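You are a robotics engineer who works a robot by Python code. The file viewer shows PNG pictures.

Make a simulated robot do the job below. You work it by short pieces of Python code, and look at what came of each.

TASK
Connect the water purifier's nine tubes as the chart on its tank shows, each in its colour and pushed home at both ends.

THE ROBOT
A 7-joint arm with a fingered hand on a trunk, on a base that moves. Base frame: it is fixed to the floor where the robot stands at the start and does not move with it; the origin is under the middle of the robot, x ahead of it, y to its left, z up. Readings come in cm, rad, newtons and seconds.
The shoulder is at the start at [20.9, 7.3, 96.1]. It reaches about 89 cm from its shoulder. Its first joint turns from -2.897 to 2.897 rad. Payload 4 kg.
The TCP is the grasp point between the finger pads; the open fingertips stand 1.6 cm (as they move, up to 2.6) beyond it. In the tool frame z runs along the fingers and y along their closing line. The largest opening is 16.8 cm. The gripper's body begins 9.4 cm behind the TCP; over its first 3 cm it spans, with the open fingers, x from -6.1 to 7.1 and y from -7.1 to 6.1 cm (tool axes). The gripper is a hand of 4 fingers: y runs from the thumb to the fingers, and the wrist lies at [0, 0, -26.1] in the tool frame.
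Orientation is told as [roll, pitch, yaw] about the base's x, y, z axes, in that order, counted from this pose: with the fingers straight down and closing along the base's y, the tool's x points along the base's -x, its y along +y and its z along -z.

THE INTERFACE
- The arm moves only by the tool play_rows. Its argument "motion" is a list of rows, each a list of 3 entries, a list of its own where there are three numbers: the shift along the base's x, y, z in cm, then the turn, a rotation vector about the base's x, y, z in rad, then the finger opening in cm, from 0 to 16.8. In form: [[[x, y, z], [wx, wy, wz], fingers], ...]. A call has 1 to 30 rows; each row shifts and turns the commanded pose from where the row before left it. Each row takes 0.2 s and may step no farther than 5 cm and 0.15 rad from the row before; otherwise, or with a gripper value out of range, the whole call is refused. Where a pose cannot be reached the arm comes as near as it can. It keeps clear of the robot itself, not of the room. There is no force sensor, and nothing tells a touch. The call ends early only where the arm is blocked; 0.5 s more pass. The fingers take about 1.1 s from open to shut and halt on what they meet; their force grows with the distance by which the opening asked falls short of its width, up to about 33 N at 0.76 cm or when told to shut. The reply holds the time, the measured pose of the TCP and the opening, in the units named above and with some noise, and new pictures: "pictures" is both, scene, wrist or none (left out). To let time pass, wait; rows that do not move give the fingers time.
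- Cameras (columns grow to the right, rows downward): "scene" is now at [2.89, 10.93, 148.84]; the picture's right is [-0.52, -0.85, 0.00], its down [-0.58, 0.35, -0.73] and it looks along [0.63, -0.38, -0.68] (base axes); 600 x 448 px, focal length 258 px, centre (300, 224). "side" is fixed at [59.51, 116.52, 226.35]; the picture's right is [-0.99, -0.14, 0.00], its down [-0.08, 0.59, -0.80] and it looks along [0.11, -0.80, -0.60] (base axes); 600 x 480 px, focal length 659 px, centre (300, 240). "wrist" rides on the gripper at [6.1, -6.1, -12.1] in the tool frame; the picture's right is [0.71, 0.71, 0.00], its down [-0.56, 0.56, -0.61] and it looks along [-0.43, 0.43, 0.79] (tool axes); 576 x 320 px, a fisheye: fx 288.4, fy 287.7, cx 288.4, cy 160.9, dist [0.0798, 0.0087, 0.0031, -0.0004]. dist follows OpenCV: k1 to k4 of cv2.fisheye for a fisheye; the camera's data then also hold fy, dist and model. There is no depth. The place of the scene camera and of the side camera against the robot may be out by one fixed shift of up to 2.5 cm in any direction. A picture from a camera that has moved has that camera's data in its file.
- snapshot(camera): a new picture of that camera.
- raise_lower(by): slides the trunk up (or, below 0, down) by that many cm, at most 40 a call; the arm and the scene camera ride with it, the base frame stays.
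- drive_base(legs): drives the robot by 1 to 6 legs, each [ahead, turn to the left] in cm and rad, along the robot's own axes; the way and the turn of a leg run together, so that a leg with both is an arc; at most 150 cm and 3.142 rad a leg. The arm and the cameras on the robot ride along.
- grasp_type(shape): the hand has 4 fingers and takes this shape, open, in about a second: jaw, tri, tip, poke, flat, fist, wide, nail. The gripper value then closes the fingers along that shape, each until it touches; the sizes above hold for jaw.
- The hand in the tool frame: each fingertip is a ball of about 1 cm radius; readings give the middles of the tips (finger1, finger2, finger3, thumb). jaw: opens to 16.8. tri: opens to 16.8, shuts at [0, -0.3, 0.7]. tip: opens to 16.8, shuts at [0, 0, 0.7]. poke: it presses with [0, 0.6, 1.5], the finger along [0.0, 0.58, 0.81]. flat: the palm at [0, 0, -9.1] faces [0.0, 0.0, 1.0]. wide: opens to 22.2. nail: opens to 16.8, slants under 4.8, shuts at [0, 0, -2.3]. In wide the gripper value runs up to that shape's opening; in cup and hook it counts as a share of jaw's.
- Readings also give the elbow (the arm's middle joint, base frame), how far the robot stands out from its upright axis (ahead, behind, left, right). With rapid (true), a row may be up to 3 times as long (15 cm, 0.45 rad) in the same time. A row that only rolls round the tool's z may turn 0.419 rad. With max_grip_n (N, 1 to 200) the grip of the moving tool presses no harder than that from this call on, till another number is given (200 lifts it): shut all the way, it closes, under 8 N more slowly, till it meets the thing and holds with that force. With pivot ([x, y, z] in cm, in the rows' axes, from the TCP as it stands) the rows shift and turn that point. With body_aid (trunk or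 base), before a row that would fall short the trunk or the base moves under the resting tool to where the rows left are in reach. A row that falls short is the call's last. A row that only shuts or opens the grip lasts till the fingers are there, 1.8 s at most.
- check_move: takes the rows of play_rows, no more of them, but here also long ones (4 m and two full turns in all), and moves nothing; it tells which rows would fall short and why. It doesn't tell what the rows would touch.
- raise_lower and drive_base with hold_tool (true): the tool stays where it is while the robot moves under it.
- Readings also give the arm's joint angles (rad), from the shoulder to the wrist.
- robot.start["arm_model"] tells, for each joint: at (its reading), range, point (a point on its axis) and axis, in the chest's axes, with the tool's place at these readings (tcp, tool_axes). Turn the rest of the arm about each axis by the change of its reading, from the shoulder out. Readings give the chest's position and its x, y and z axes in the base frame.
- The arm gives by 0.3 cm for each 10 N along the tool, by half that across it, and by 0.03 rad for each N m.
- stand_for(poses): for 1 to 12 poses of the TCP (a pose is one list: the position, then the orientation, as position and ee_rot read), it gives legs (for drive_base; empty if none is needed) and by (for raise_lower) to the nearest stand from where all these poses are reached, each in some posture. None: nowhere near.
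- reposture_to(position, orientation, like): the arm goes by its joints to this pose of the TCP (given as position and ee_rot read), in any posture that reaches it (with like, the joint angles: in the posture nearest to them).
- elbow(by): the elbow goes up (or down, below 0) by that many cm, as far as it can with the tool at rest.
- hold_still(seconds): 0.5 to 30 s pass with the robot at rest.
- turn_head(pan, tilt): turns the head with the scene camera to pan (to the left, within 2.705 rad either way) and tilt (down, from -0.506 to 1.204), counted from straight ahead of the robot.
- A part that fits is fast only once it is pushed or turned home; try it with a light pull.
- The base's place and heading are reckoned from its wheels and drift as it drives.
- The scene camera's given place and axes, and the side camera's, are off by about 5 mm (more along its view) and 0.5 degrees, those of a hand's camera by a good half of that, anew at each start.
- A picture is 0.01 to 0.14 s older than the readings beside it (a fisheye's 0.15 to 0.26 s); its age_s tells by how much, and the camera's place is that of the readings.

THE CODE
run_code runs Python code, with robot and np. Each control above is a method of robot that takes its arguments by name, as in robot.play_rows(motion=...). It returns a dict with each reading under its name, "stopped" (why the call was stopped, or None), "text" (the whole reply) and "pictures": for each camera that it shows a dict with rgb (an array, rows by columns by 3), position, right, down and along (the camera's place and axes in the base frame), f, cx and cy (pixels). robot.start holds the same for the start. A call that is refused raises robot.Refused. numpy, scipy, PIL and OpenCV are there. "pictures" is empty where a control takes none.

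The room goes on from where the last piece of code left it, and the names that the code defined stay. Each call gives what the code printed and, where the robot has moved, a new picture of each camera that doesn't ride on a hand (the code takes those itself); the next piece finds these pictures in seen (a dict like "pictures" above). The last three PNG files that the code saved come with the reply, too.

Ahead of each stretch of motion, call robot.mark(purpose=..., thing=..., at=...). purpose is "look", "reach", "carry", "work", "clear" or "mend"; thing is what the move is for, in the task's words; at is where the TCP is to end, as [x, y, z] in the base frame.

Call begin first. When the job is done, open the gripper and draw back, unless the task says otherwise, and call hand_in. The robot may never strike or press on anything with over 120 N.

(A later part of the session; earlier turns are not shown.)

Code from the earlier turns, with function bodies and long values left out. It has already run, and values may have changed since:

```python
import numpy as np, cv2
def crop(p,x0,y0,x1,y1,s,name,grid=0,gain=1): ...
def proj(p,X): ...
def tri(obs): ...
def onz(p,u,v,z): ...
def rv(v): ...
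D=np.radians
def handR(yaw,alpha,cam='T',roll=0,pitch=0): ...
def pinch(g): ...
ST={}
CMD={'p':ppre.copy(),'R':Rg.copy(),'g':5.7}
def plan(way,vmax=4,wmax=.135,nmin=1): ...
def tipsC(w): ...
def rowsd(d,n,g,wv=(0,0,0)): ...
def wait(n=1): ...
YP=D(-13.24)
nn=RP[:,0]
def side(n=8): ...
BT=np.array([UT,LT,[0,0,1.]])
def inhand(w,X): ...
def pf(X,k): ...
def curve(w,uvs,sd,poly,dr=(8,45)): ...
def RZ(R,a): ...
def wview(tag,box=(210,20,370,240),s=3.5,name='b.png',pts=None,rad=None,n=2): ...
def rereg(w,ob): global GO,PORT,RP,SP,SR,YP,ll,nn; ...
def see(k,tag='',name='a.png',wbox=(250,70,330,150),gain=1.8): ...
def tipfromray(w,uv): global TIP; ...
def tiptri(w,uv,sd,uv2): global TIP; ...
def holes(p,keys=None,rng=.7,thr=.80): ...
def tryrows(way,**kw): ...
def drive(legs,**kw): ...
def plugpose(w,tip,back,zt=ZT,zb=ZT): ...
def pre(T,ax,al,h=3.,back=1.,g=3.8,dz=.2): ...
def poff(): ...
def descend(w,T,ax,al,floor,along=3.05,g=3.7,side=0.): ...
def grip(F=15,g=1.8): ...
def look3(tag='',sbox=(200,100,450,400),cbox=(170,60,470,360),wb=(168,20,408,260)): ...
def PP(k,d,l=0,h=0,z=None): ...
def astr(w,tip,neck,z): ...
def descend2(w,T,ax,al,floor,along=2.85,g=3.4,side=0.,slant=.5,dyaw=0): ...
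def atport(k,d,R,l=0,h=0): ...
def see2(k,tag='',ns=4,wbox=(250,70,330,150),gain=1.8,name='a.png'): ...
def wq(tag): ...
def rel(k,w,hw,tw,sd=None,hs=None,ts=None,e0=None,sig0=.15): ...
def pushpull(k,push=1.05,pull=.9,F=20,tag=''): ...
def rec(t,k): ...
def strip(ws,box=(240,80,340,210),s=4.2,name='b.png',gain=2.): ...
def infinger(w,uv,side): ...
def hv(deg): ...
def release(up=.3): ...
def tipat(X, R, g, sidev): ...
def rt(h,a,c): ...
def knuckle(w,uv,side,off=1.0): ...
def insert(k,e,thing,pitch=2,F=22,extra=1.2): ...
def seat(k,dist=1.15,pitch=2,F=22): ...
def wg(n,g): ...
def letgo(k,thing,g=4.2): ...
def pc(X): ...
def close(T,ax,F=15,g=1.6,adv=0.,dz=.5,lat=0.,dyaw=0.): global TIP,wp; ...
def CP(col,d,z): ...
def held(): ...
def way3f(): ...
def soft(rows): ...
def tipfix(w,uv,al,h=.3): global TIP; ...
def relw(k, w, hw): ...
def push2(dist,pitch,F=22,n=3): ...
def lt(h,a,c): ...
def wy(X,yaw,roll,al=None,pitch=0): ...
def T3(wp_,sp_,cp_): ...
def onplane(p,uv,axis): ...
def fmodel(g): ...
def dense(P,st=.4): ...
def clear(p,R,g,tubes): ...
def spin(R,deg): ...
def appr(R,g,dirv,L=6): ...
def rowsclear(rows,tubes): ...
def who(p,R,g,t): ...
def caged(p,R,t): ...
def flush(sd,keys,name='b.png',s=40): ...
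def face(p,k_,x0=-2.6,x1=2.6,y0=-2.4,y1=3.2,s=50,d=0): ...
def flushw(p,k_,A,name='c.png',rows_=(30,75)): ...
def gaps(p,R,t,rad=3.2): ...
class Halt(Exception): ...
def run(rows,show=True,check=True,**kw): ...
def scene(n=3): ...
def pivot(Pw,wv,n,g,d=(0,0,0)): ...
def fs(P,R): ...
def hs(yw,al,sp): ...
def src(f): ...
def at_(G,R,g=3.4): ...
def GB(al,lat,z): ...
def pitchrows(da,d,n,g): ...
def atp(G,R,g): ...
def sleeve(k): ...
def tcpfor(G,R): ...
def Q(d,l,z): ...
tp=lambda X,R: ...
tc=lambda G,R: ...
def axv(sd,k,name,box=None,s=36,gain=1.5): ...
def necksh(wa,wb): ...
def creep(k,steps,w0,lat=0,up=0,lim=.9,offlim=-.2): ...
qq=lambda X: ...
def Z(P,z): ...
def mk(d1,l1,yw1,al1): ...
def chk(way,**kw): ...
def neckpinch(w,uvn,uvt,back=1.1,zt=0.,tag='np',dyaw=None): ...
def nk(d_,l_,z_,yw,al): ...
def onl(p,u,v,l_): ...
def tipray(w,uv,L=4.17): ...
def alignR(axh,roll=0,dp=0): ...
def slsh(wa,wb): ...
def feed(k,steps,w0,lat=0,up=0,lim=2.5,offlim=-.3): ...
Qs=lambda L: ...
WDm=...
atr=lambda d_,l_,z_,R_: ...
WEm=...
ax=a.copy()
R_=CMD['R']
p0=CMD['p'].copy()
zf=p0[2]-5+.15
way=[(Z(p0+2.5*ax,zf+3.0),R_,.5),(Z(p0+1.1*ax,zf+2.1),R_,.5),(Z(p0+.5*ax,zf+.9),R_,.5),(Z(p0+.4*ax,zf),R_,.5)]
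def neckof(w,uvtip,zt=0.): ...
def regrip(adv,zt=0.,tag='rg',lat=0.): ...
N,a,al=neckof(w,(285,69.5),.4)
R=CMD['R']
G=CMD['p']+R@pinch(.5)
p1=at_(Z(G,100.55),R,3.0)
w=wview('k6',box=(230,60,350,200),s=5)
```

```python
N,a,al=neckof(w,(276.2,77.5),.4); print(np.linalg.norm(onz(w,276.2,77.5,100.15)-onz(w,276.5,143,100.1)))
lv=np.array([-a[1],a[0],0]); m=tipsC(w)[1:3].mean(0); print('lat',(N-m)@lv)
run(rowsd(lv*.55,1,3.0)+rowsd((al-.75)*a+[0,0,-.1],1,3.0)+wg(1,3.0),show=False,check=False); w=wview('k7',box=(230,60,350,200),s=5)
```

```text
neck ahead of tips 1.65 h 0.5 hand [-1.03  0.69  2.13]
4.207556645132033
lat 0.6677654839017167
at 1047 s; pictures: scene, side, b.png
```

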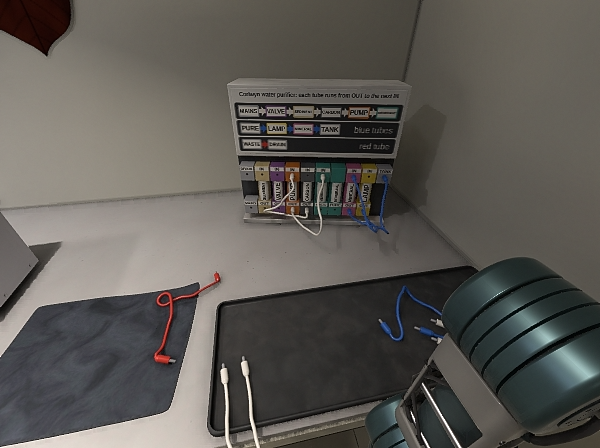

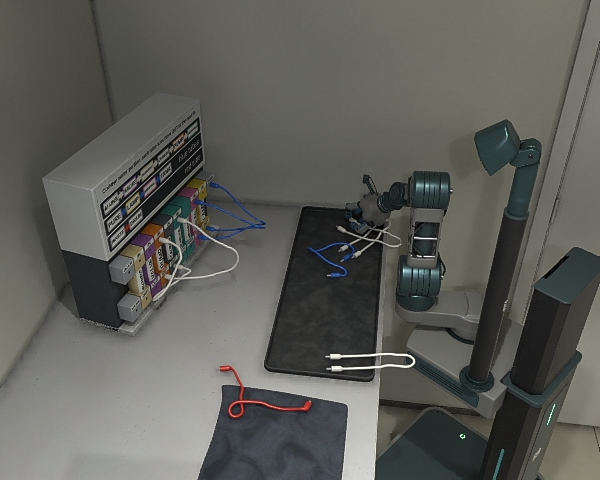

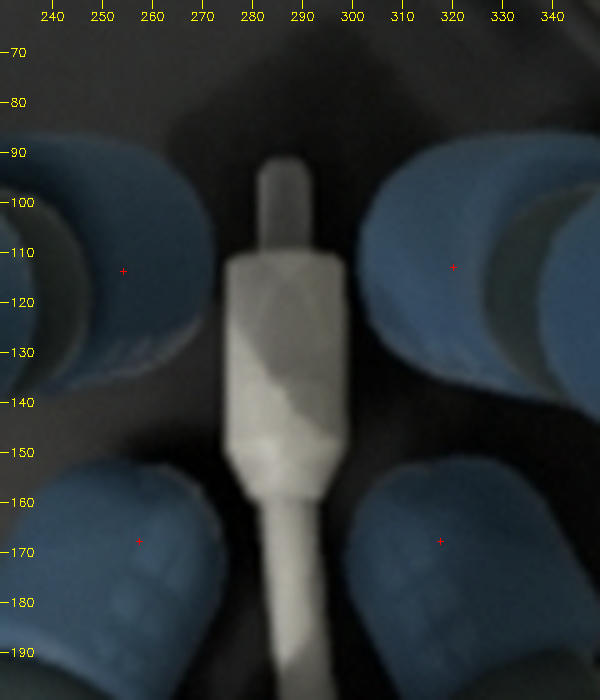

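```python
def shut(w,uvtip,want=.78,zt=0.,tag='sh',F=10):
    N,a,al=neckof(w,uvtip,zt); R=CMD['R']; g0=CMD['g']; m=tipsC(w)[1:3].mean(0); f=np.array(ST['fingertips']); mh=(f[1]+f[2])/2
    tgt=Z(N-want*a,99.9+zt); mh2=BT.T@np.array([-.91,0,.58]); d=tgt-m+R@(mh-mh2)
    run(rowsd(d*[.8,.8,.45],1,max(2.,g0-.9))+rowsd(d*[.2,.2,.35],1,1.6)+rowsd(d*[0,0,.2],1,.5)+wg(2,.5),max_grip_n=F,show=False,check=False); held()
    w=wview(tag,box=(230,50,350,200),s=5); print((np.array(ST['fingertips'])@BT.T).round(2).tolist()); return w
w=shut(w,(286.5,91),.75,.4,'k8')
```

```text
neck ahead of tips 0.66 h 0.54 hand [-1.63  0.05  1.4 ]
t 1051.6 d 1.73 g 0.95
[[0.68, -0.66, 0.54], [-0.95, -0.87, 0.59], [-0.9, 0.86, 0.54], [0.68, 0.61, 0.48]]
at 1052 s; pictures: scene, side, b.png
```

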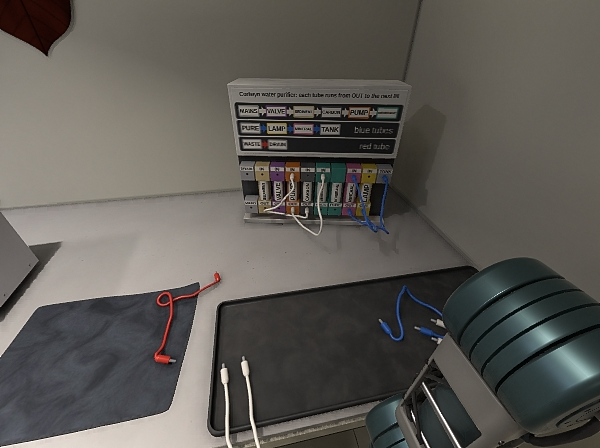

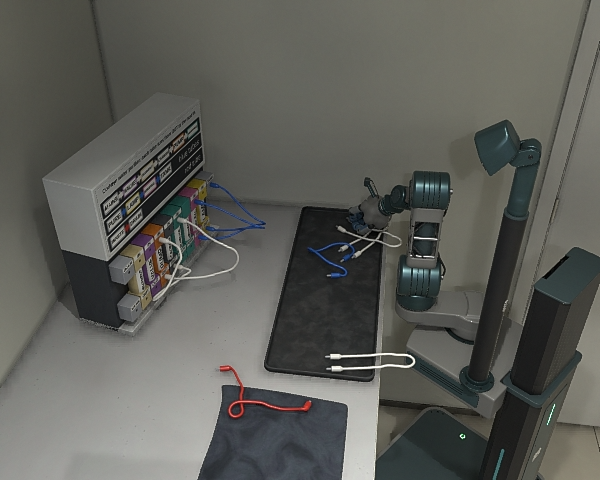

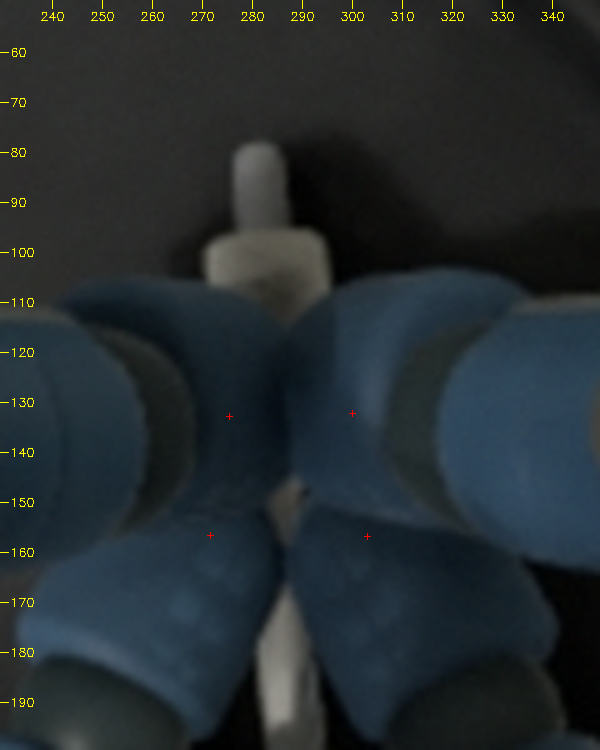

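```python
N,a,al=neckof(w,(281.5,78),.4); NK=w['Rt'].T@(N-w['pt'])
robot.mark(purpose='carry',thing='white tube for VALVE OUT',at=list(PP('b2',6)))
run(rowsd([0,0,1],1,.5)+rowsd([.3,0,4],2,.5),show=False); held(); w=wview('k9',box=(230,50,350,200),s=5)
```

```text
neck ahead of tips 0.63 h 0.27 hand [-0.69  0.35  1.21]
t 1052.7 d 1.86 g 0.78
at 1053 s; pictures: scene, side, b.png
```

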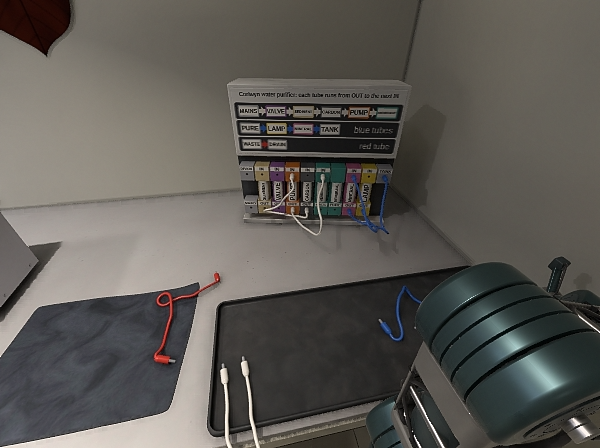

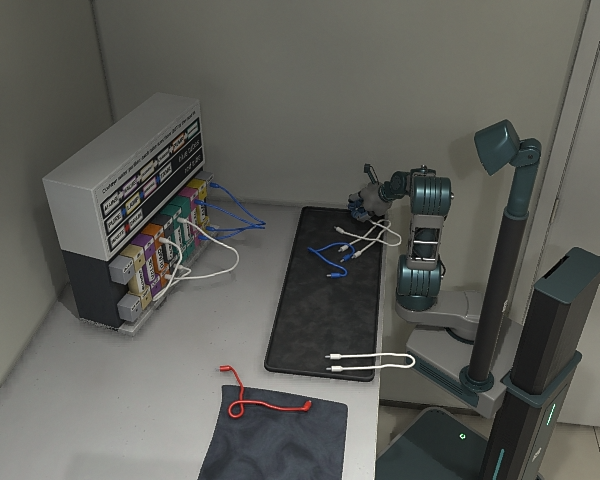

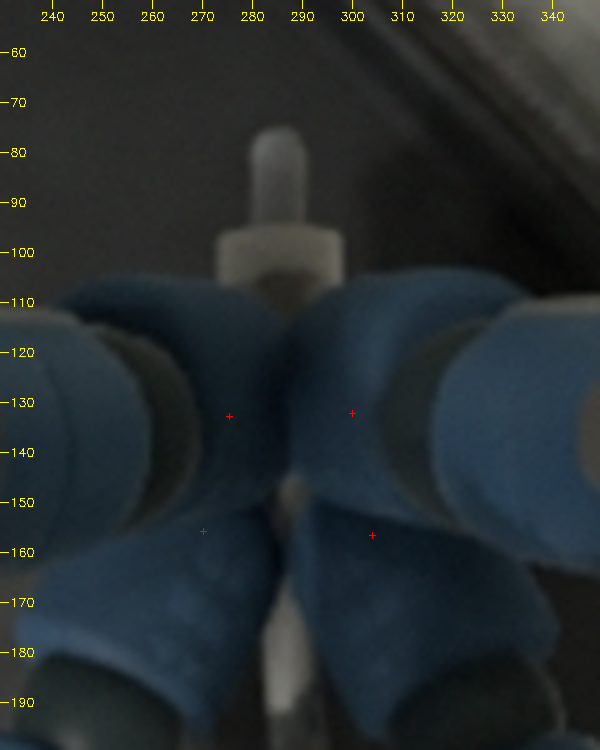

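```python
nkp=lambda P,R_: np.array(P,float)-R_@NK
R1=handR(D(-38),D(44)); R2=handR(D(-22),D(42))
way=[(nkp([65,-61,117],R1),R1,.5),(nkp([74,-52,133],R2),R2,.5)]
rows=plan(way,vmax=3.2); print(len(rows)); run(rows+wait(1),show=False); held()
w=wview('k10',box=(230,50,350,200),s=5); sd=side(4); crop(sd,270,100,430,280,5,'a.png',grid=10,gain=1.4)
```

```text
12
t 1057.2 d 1.83 g 0.47
at 1059 s; pictures: scene, side, b.png, a.png
```

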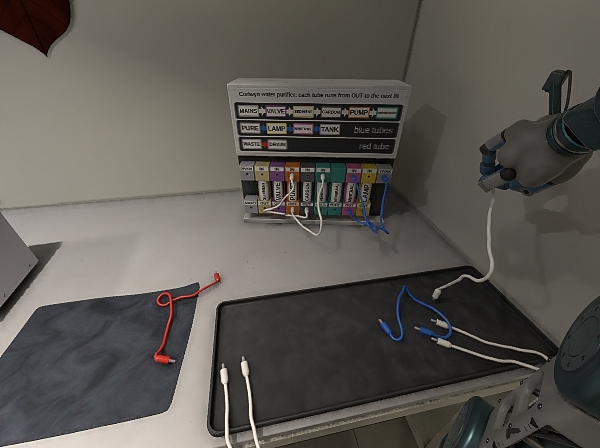

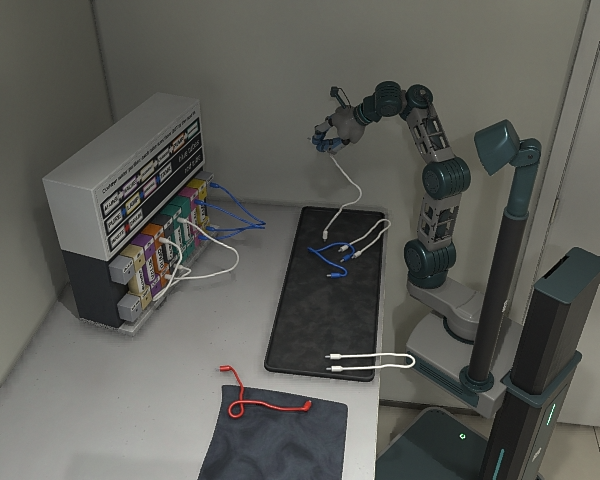

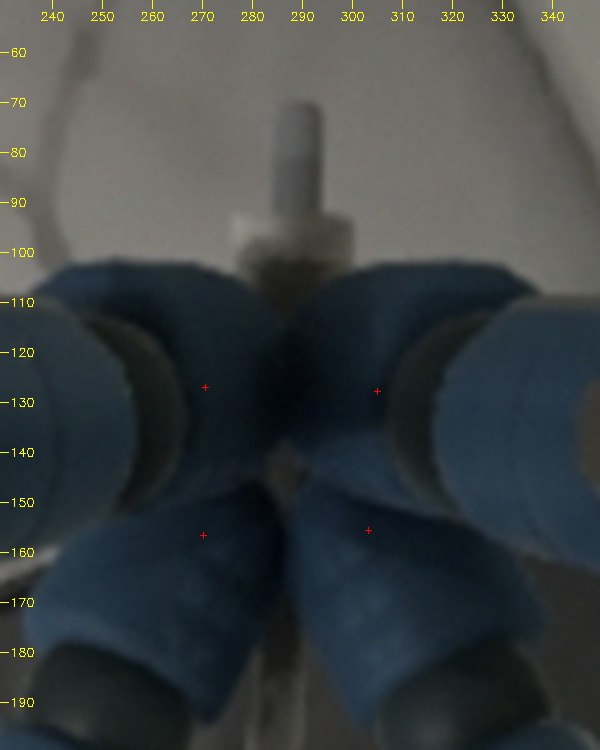

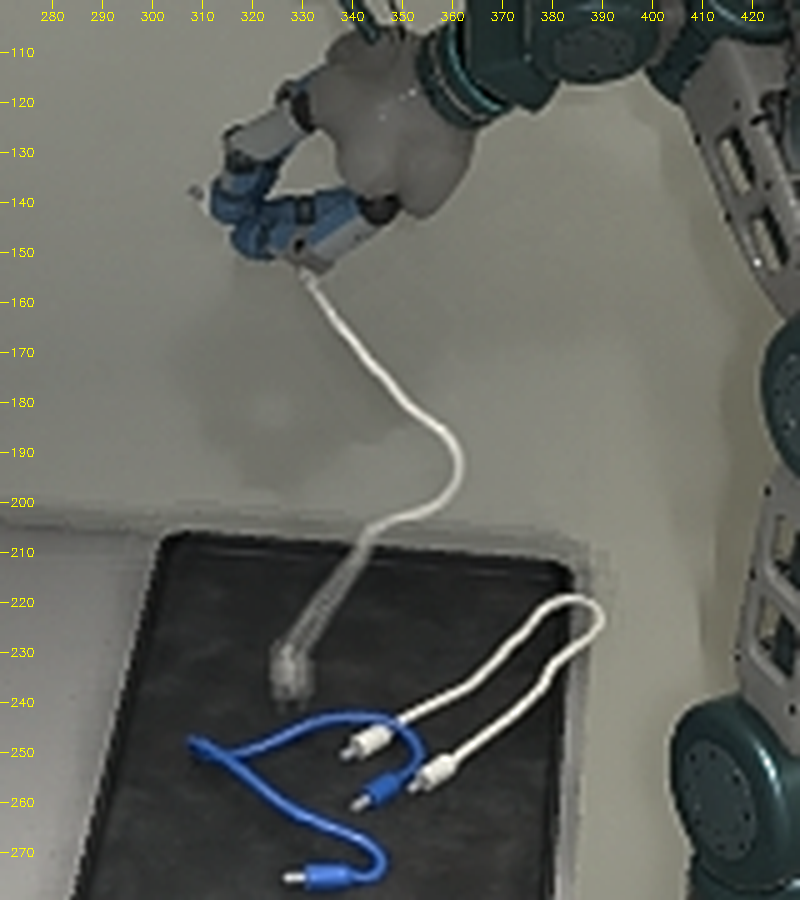

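```python
X,e=tri([(seen['scene'],437,295),(sd,328,237)]); print('loose',X,e)
R1=handR(D(-5),D(42)); R2=handR(D(20),D(42)); R3=handR(YP+D(52),D(41))
way=[(nkp([79,-28,136],R1),R1,.5),(nkp([92,-6,135],R2),R2,.5),(nkp(Q(13,19,131),R3),R3,.5)]
rows=plan(way,vmax=3.6); print(len(rows)); run(rows+wait(1),show=False); held()
w=wview('k11',box=(230,50,350,200),s=5); sd=side(2); crop(sd,130,170,300,390,4.5,'a.png',grid=10,gain=1.2)
```

```text
loose [ 70.56 -46.03 106.06] [1.09, 1.09]
20
Traceback (most recent call last):
  File "code497", line 4, in <module>
    rows=plan(way,vmax=3.6); print(len(rows)); run(rows+wait(1),show=False); held()
                                               ~~~^^^^^^^^^^^^^^^^^^^^^^^^^
  File "code225", line 5, in run
    if not t.startswith('every row'): raise Halt('NOT RUN: '+t[:400])
                                      ^^^^^^^^^^^^^^^^^^^^^^^^^^^^^^^
Halt: NOT RUN: would fall short: row 16, 17, 18, 19, 20 (row 16: the arm is stretched; short by 1.9 cm and 0.035 rad; no clear posture reaches the last pose from here; it does with the base 30.0 cm ahead and 0.0 to the left; it does with the tool turned by [0.332, -0.419, 0.0] rad about the base axes; with body_aid the robot looks for a place from which the rows are in reach)
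fingertips at the last pose, as now
at 1062 s; pictures: scene, side
```

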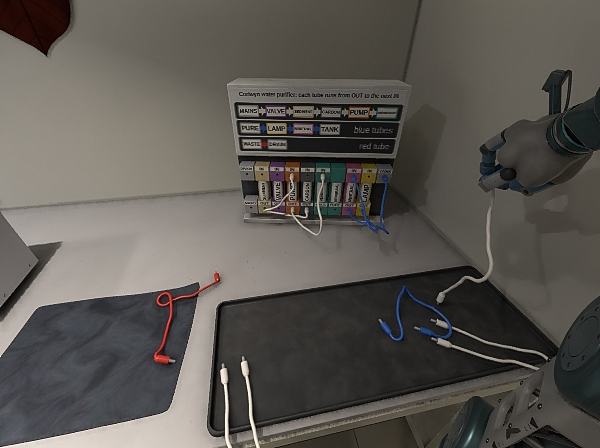

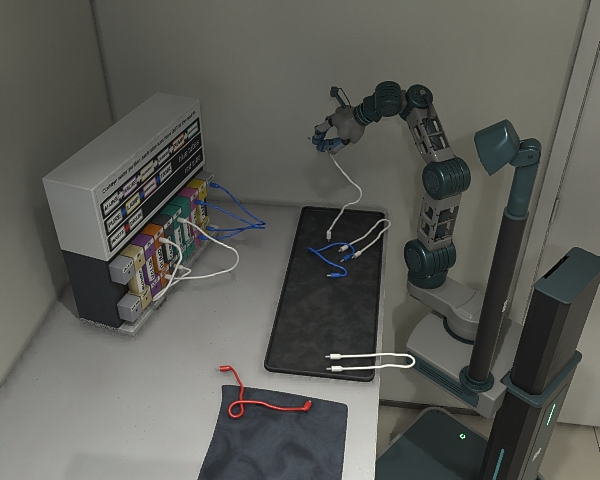

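```python
R1=handR(D(-5),D(34)); R2=handR(D(20),D(28)); R3=handR(YP+D(50),D(25))
way=[(nkp([79,-28,134],R1),R1,.5),(nkp([91,-8,133],R2),R2,.5),(nkp(Q(13,16,129),R3),R3,.5)]
rows=plan(way,vmax=3.6); print(len(rows)); run(rows+wait(1),show=False); held()
w=wview('k11',box=(230,50,350,200),s=5); sd=side(2); crop(sd,130,170,300,390,4.5,'a.png',grid=10,gain=1.2)
```

```text
19
t 1070.0 d 1.63 g 0.51
at 1071 s; pictures: scene, side, b.png, a.png
```

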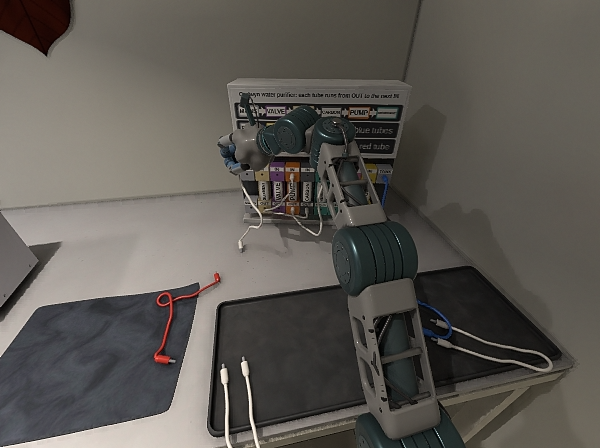

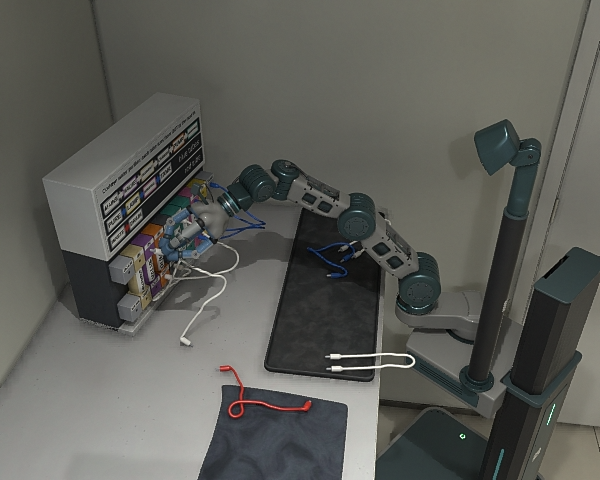

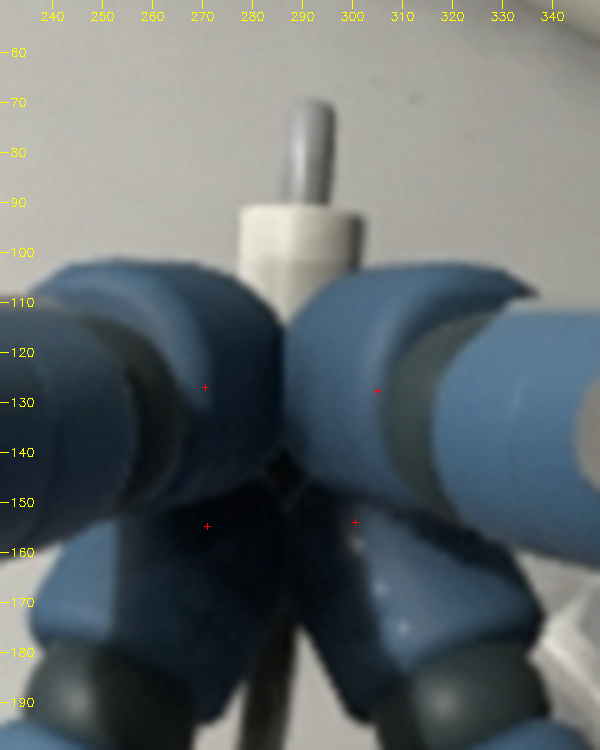

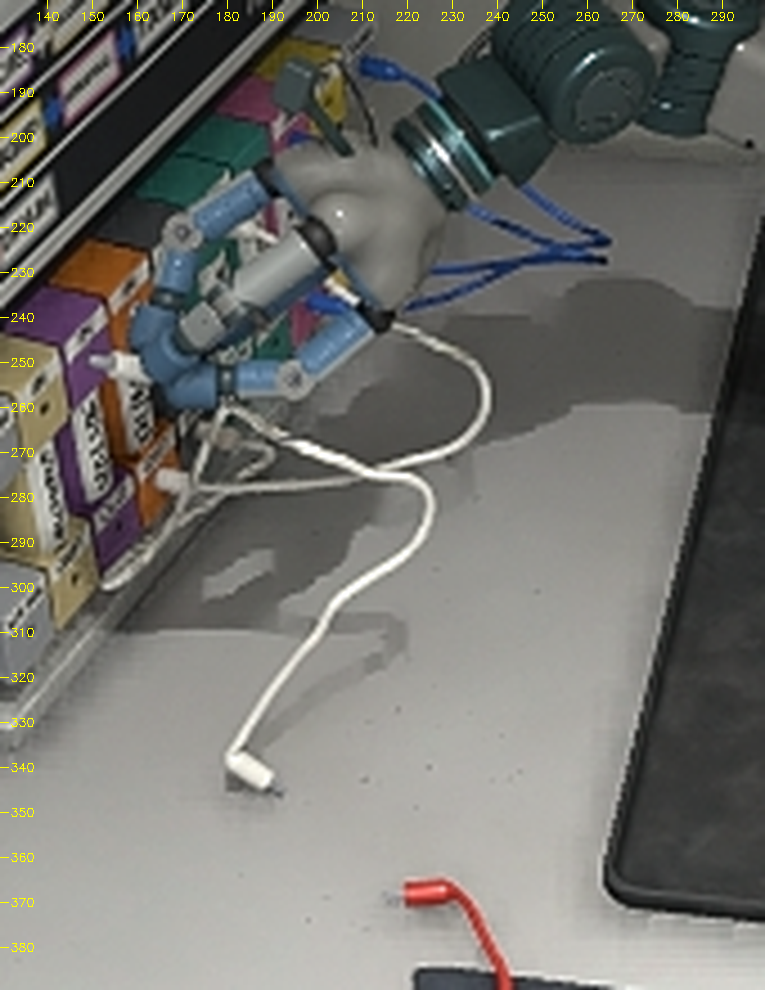

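```python
print((np.array(ST['fingertips'])@BT.T).round(2).tolist())
R1=handR(YP+D(48),D(30)); R2=handR(YP+D(36),D(36)); R3=handR(YP+D(18),D(39))
way=[(nkp(Q(15,11,121),R1),R1,.5),(nkp(Q(15,6,112),R2),R2,.5),(nkp(Q(12,4.5,105),R3),R3,.5)]
rows=plan(way,vmax=3); print(len(rows),rowsclear(rows,{'we':WEm,'wd':WDm})); run(rows,show=False); held(); print((np.array(ST['fingertips'])@BT.T).round(2).tolist())
w=wview('k12',box=(230,50,350,200),s=5); sd=side(6); crop(sd,140,240,290,380,6,'a.png',grid=10,gain=1.2)
```

```text
[[0.85, -0.92, 0.7], [-0.84, -0.74, 0.71], [-0.88, 0.89, 0.68], [0.93, 0.86, 0.66]]
11 {'we': 4.7, 'wd': 6.2, 'tab': 5.1, 'face': 10.1}
t 1074.9 d 1.63 g 0.5
[[0.85, -0.92, 0.7], [-0.84, -0.74, 0.71], [-0.88, 0.89, 0.68], [0.93, 0.86, 0.66]]
at 1075 s; pictures: scene, side, b.png, a.png
```

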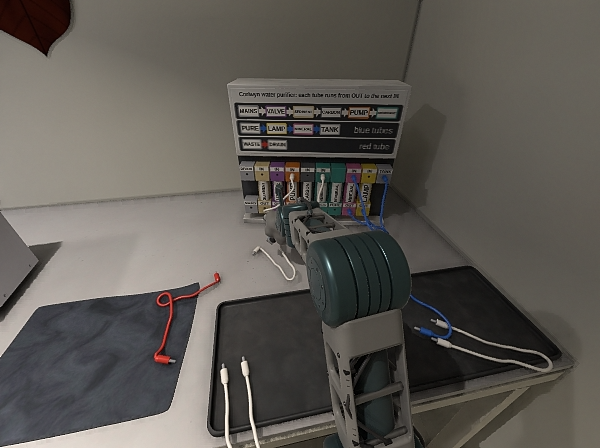

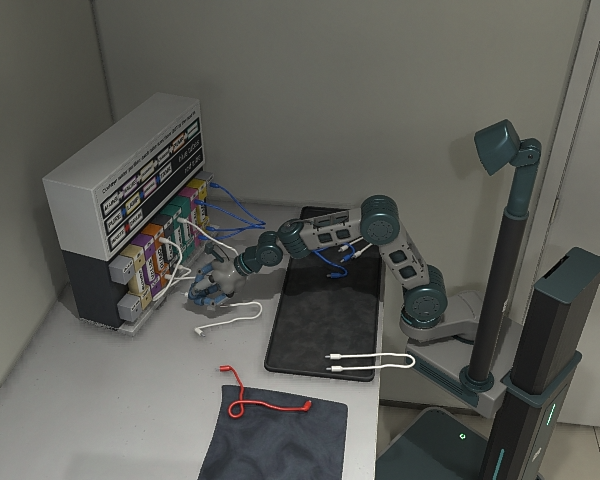

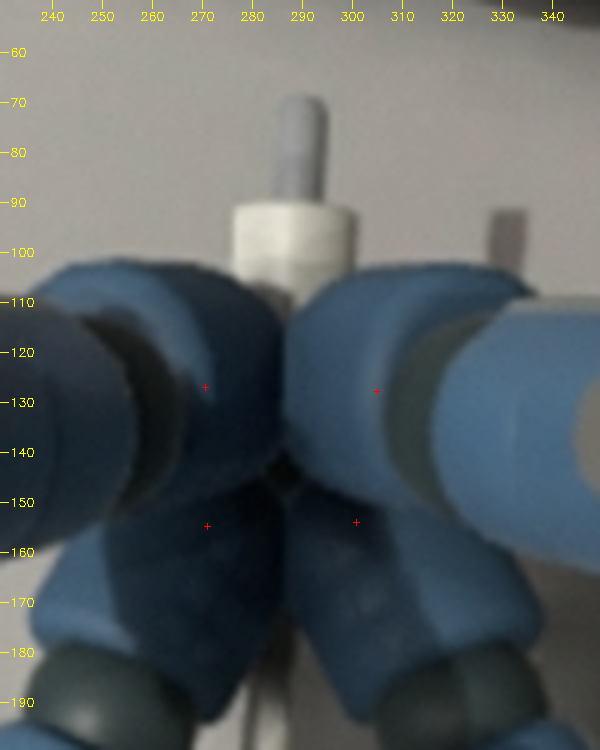

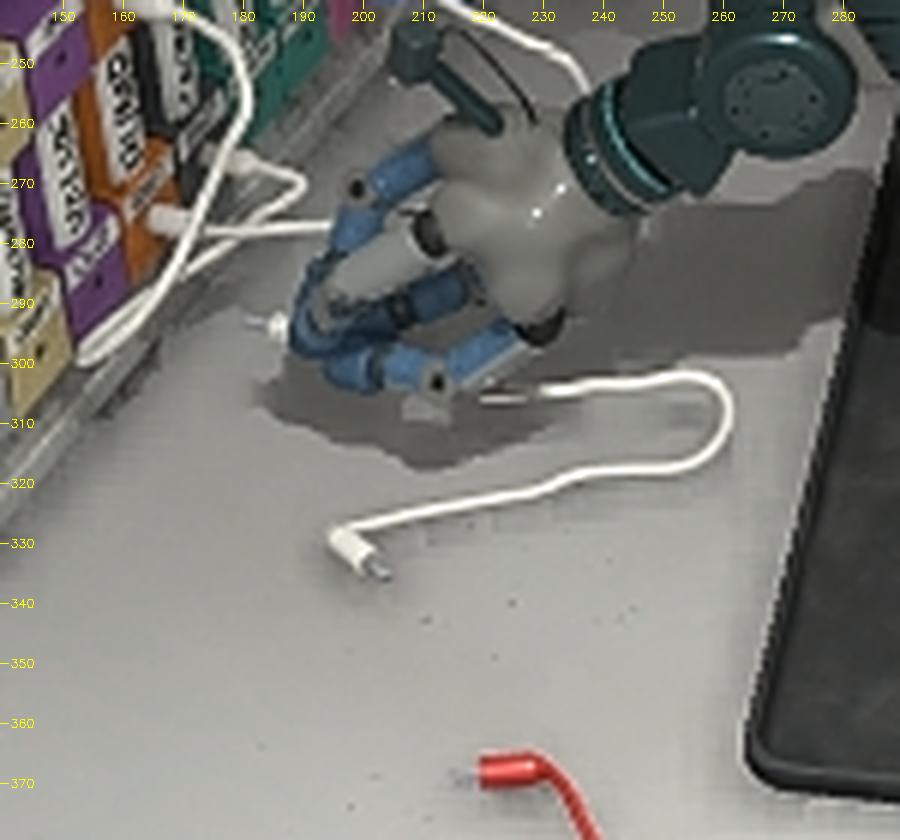

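```python
sd=side(14); crop(sd,174,283,204,308,28,'a.png',grid=2,gain=1.3)
SB=np.array([1.2,-.3])   # side-view offset seen here against the hand camera
for uvw,uvs in [((289.7,69.5),(180.3,292.6)),((288.5,90.5),(184.7,293.7))]:
    X,e=tri([(w,)+uvw,(sd,uvs[0]+SB[0],uvs[1]+SB[1])]); print(qq(X),e,BT@(w['Rt'].T@(X-w['pt'])))
print(proj(sd,tipsC(w)))
```

```text
[[  7.87   4.84 106.38]] [0.06, 0.06] [ 2.97 -0.12  3.39]
[[  9.01   4.53 106.1 ]] [0.07, 0.07] [ 2.   -0.06  2.66]
[[194.29 290.49]
 [198.46 294.68]
 [197.57 298.7 ]
 [193.   294.56]]
at 1075 s; pictures: a.png
```

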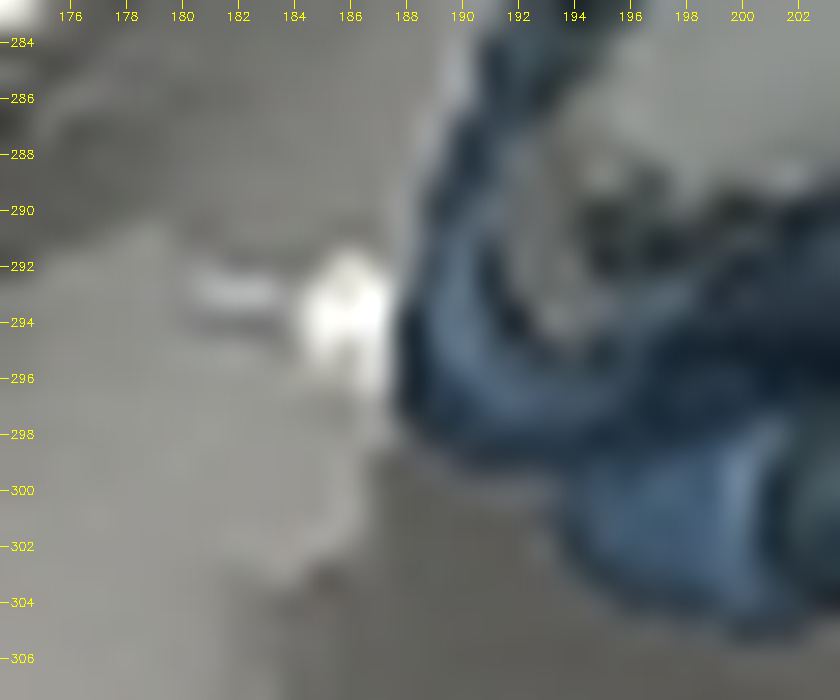

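```python
R3=handR(YP+D(16),D(44)); G=Q(11.5,5.2,100.25)
robot.mark(purpose='mend',thing='white plug for VALVE OUT, set down for a fresh pinch',at=list(at_(G,R3,.5)))
run(plan([(at_(G,R3,.5),R3,.5)],vmax=1.8),show=False); p1=at_(Z(G,100.3),R3,3.4); d=p1-CMD['p']
run(rowsd(d*.4,1,2.)+rowsd(d*.6,1,3.4)+wg(1,3.4),show=False,check=False); w=wview('k13',box=(230,60,350,220),s=5); print(qq(tipsC(w)))
```

```text
[[  8.39   3.47 103.12]
 [ 11.26   3.71 101.52]
 [ 11.89   5.87 101.41]
 [  9.51   7.24 103.05]]
at 1078 s; pictures: scene, side, b.png
```

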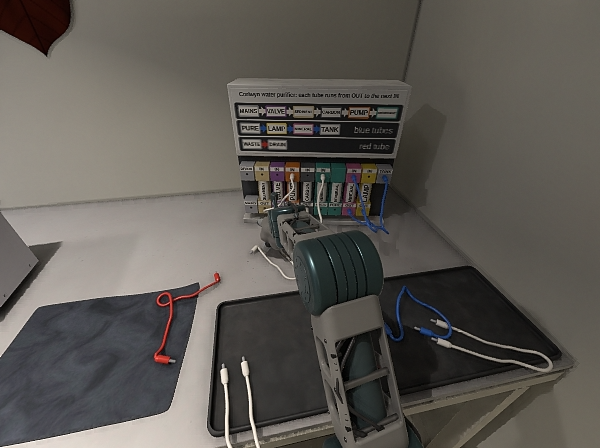

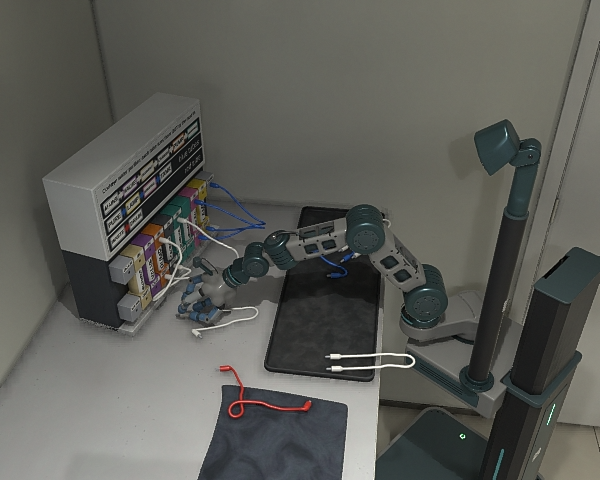

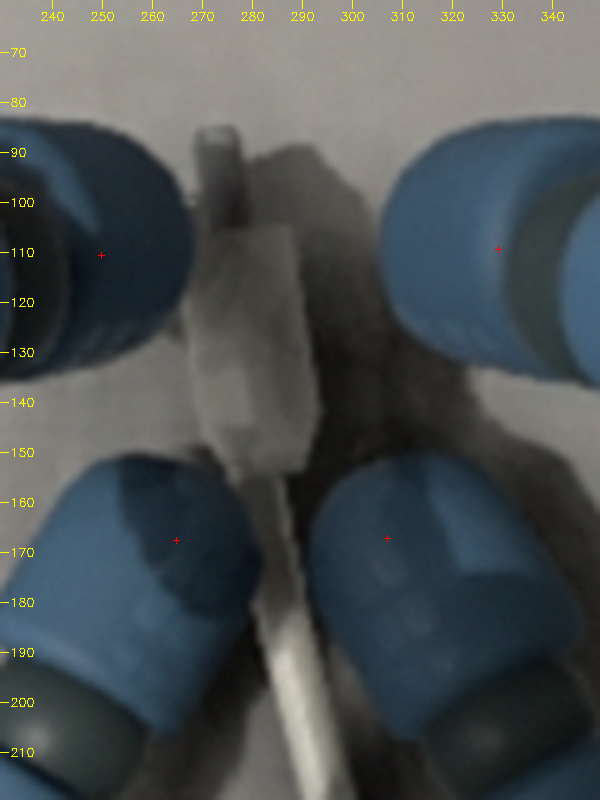

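```python
run(wg(1,3.4),show=False,check=False); w=wview('k14',box=(230,60,350,220),s=5); print(qq(tipsC(w)),(np.array(ST['fingertips'])@BT.T).round(2).tolist(),w['pt']-CMD['p'],ST['gripper_width'])
sd=side(8); crop(sd,165,285,245,345,11,'a.png',grid=5,gain=1.2)
```

```text
[[  8.4    3.69 103.06]
 [ 10.85   2.89 100.27]
 [ 12.01   6.46 100.42]
 [  9.51   7.25 103.05]] [[1.96, -1.87, 0.71], [-1.84, -1.95, 0.79], [-1.81, 1.8, 0.59], [1.9, 1.85, 0.65]] [-0.06 -0.44  0.03] 3.39
at 1078 s; pictures: scene, side, b.png, a.png
```

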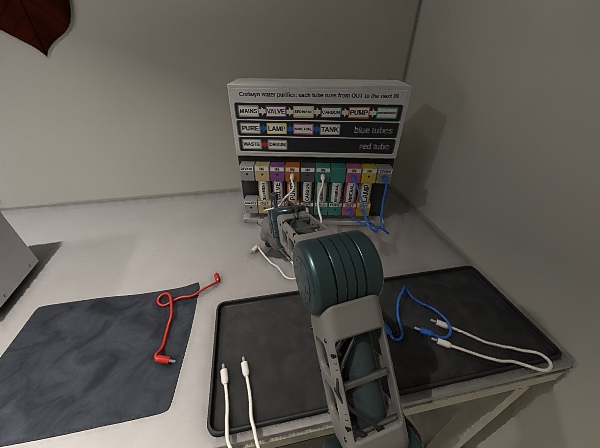

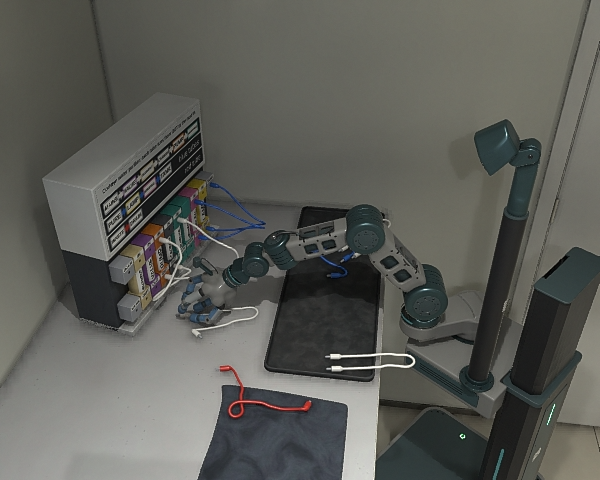

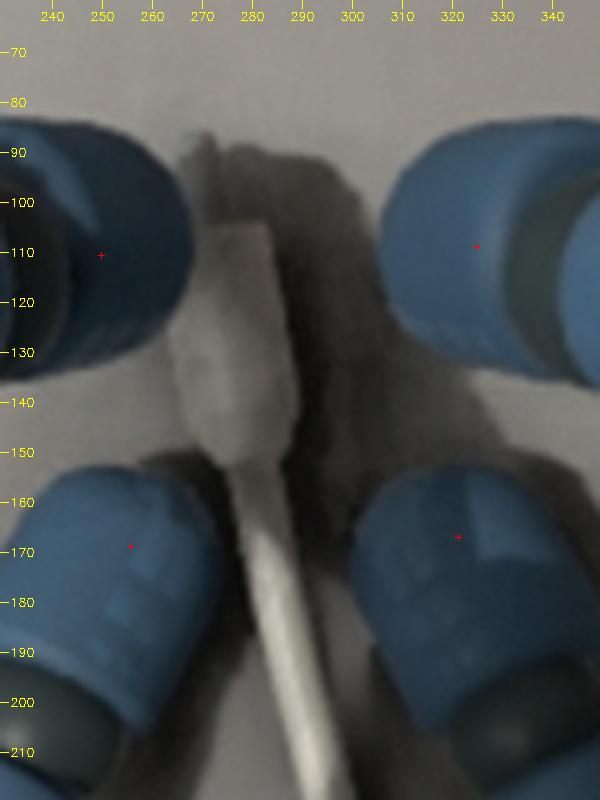

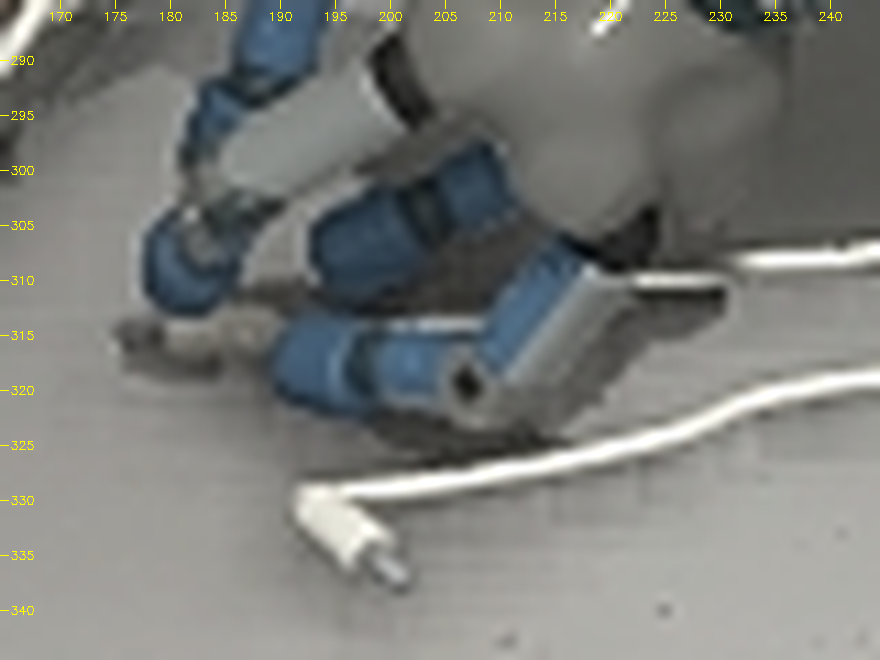

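```python
def snug(w,uvtip,uvneck,want=.82,zt=0.,tag='sn',F=10,maxyaw=.2,look=False):
    T=onz(w,*uvtip,99.75+zt); B=onz(w,*uvneck,99.75+zt); a=(T-B)/np.linalg.norm(T-B); N=T-4.17*a; R0=CMD['R']; g0=CMD['g']; z=R0[:,2]
    dy=np.clip((np.arctan2(a[1],a[0])-np.arctan2(z[1],z[0])+np.pi)%(2*np.pi)-np.pi,-maxyaw,maxyaw); R=rv([0,0,dy])@R0
    f=np.array(ST['fingertips']); mh=(f[1]+f[2])/2; m=w['pt']+w['Rt']@mh; P=N-want*a; d0=Z(P,100.15+zt)-m+R0@mh-R@mh
    print('len',np.linalg.norm(T-B).round(2),'neck',qq(N),'dyaw',np.degrees(dy).round(1),'move',(Z(P,100.15+zt)-m).round(2))
    run(rowsd(d0*[.7,.7,.3],1,g0,(0,0,dy*.6))+rowsd(d0*[.3,.3,.7],1,g0,(0,0,dy*.4))+wg(1,g0),show=False,check=False)
    if look: return wview(tag,box=(230,60,350,220),s=5)
    d=np.array([0,0,-.25])+R@(mh-BT.T@np.array([-.91,0,.58]))
    run(rowsd(d*[.7,.7,.45],1,2.3)+rowsd(d*[.3,.3,.35],1,1.6)+rowsd(d*[0,0,.2],1,.5)+wg(2,.5),max_grip_n=F,show=False,check=False); held()
    w=wview(tag,box=(230,50,350,200),s=5); print((np.array(ST['fingertips'])@BT.T).round(2).tolist()); return w
robot.mark(purpose='reach',thing='white tube just behind its plug for VALVE OUT',at=list(CMD['p']+[0,0,-.8]))
w=snug(w,(270,86),(280.5,153),.85,0,'k15')
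```

```text
len 4.35 neck [[10.47  5.48 99.75]] dyaw 9.1 move [ 0.29  0.39 -0.2 ]
t 1080.5 d 1.88 g 1.5
[[0.66, -0.67, 0.28], [-0.88, -0.94, 0.52], [-0.92, 0.93, 0.37], [0.74, 0.83, 0.38]]
at 1081 s; pictures: scene, side, b.png
```

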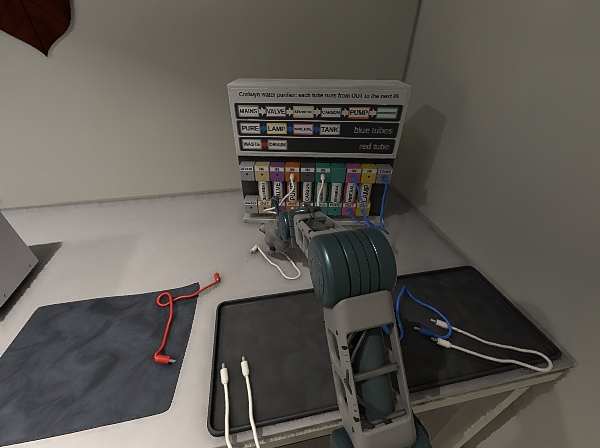

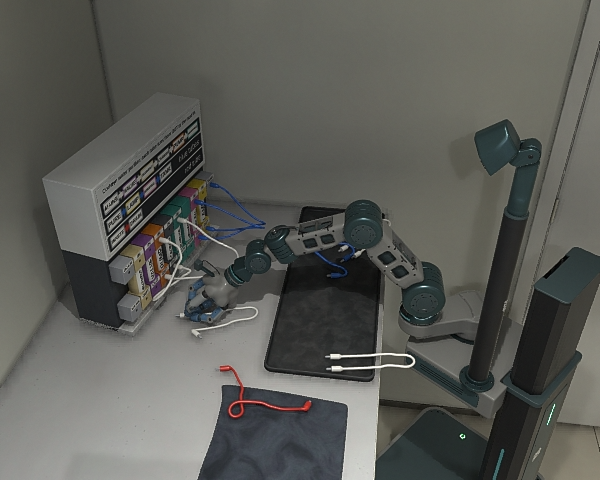

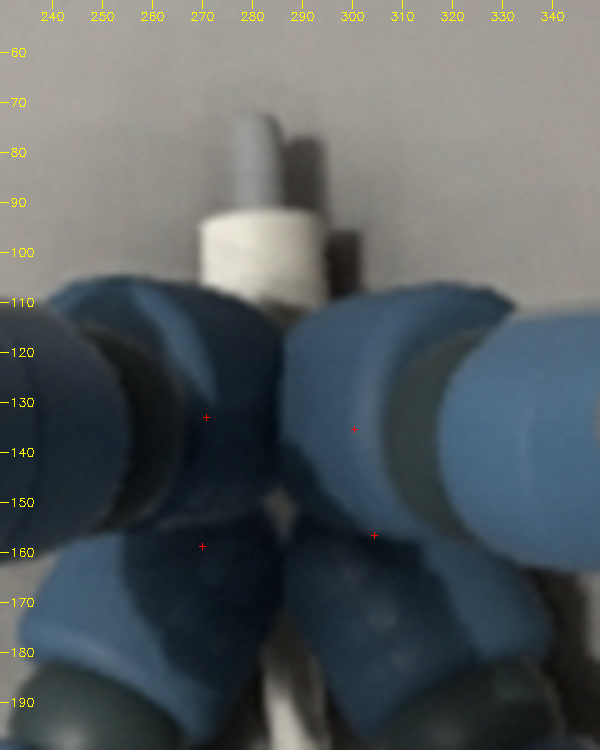

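```python
NK=BT.T@np.array([-.55,.08,1.33]); X,Nk=tipray(w,(281,72)); print([np.degrees(np.arcsin((x-Nk)[2]/4.17)).round(1) for x in X])
axh=BT.T@np.array([np.sin(D(45)),.07,np.cos(D(45))]); axh/=np.linalg.norm(axh); TIP=NK+4.05*axh
Rf=alignR(axh,0); R1=handR(YP+D(18),D(44))
way=[(nkp(Q(10.5,5.6,102.5),R1),R1,.5),(atport('b2',2.5,Rf,l=.15),Rf,.5)]
rows=plan(way,vmax=1.8); print(len(rows),rowsclear(rows,{'we':WEm}),robot.check_move(motion=rows+rowsd(nn*4,2,.5))['text'][:200])
robot.mark(purpose='carry',thing='plug of the white tube for VALVE OUT',at=list(atport('b2',.3,Rf)))
run(rows+wait(1),show=False); held()
w,sd=see2('b2','pre b2',ns=10,wbox=(250,30,330,130)); axv(sd,'b2','b.png')
```

```text
[np.float64(44.6), np.float64(7.1)]
6 {'we': 3.8, 'tab': 0.2, 'face': 5.0} would fall short: row 8 (row 8: the arm can't take that pose from this posture; short by 1.6 cm and 0.0 rad; no clear posture reaches the last pose from here; it does with the base 10.0 cm ahead and 0
t 1085.2 d 1.49 g 0.82
pre b2 ['b0', 'b1', 'b2'] res 0.1 tip [-2.42 -0.02  0.03] off cmd [ 0.09 -0.17  0.06] chest [ 0.19  0.01 -0.11] g 0.82 [[0.66, -0.73, 0.54], [-0.84, -0.78, 0.54], [-0.76, 0.7, 0.5], [0.79, 0.74, 0.45]]
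at 1085 s; pictures: scene, side, a.png, b.png
```

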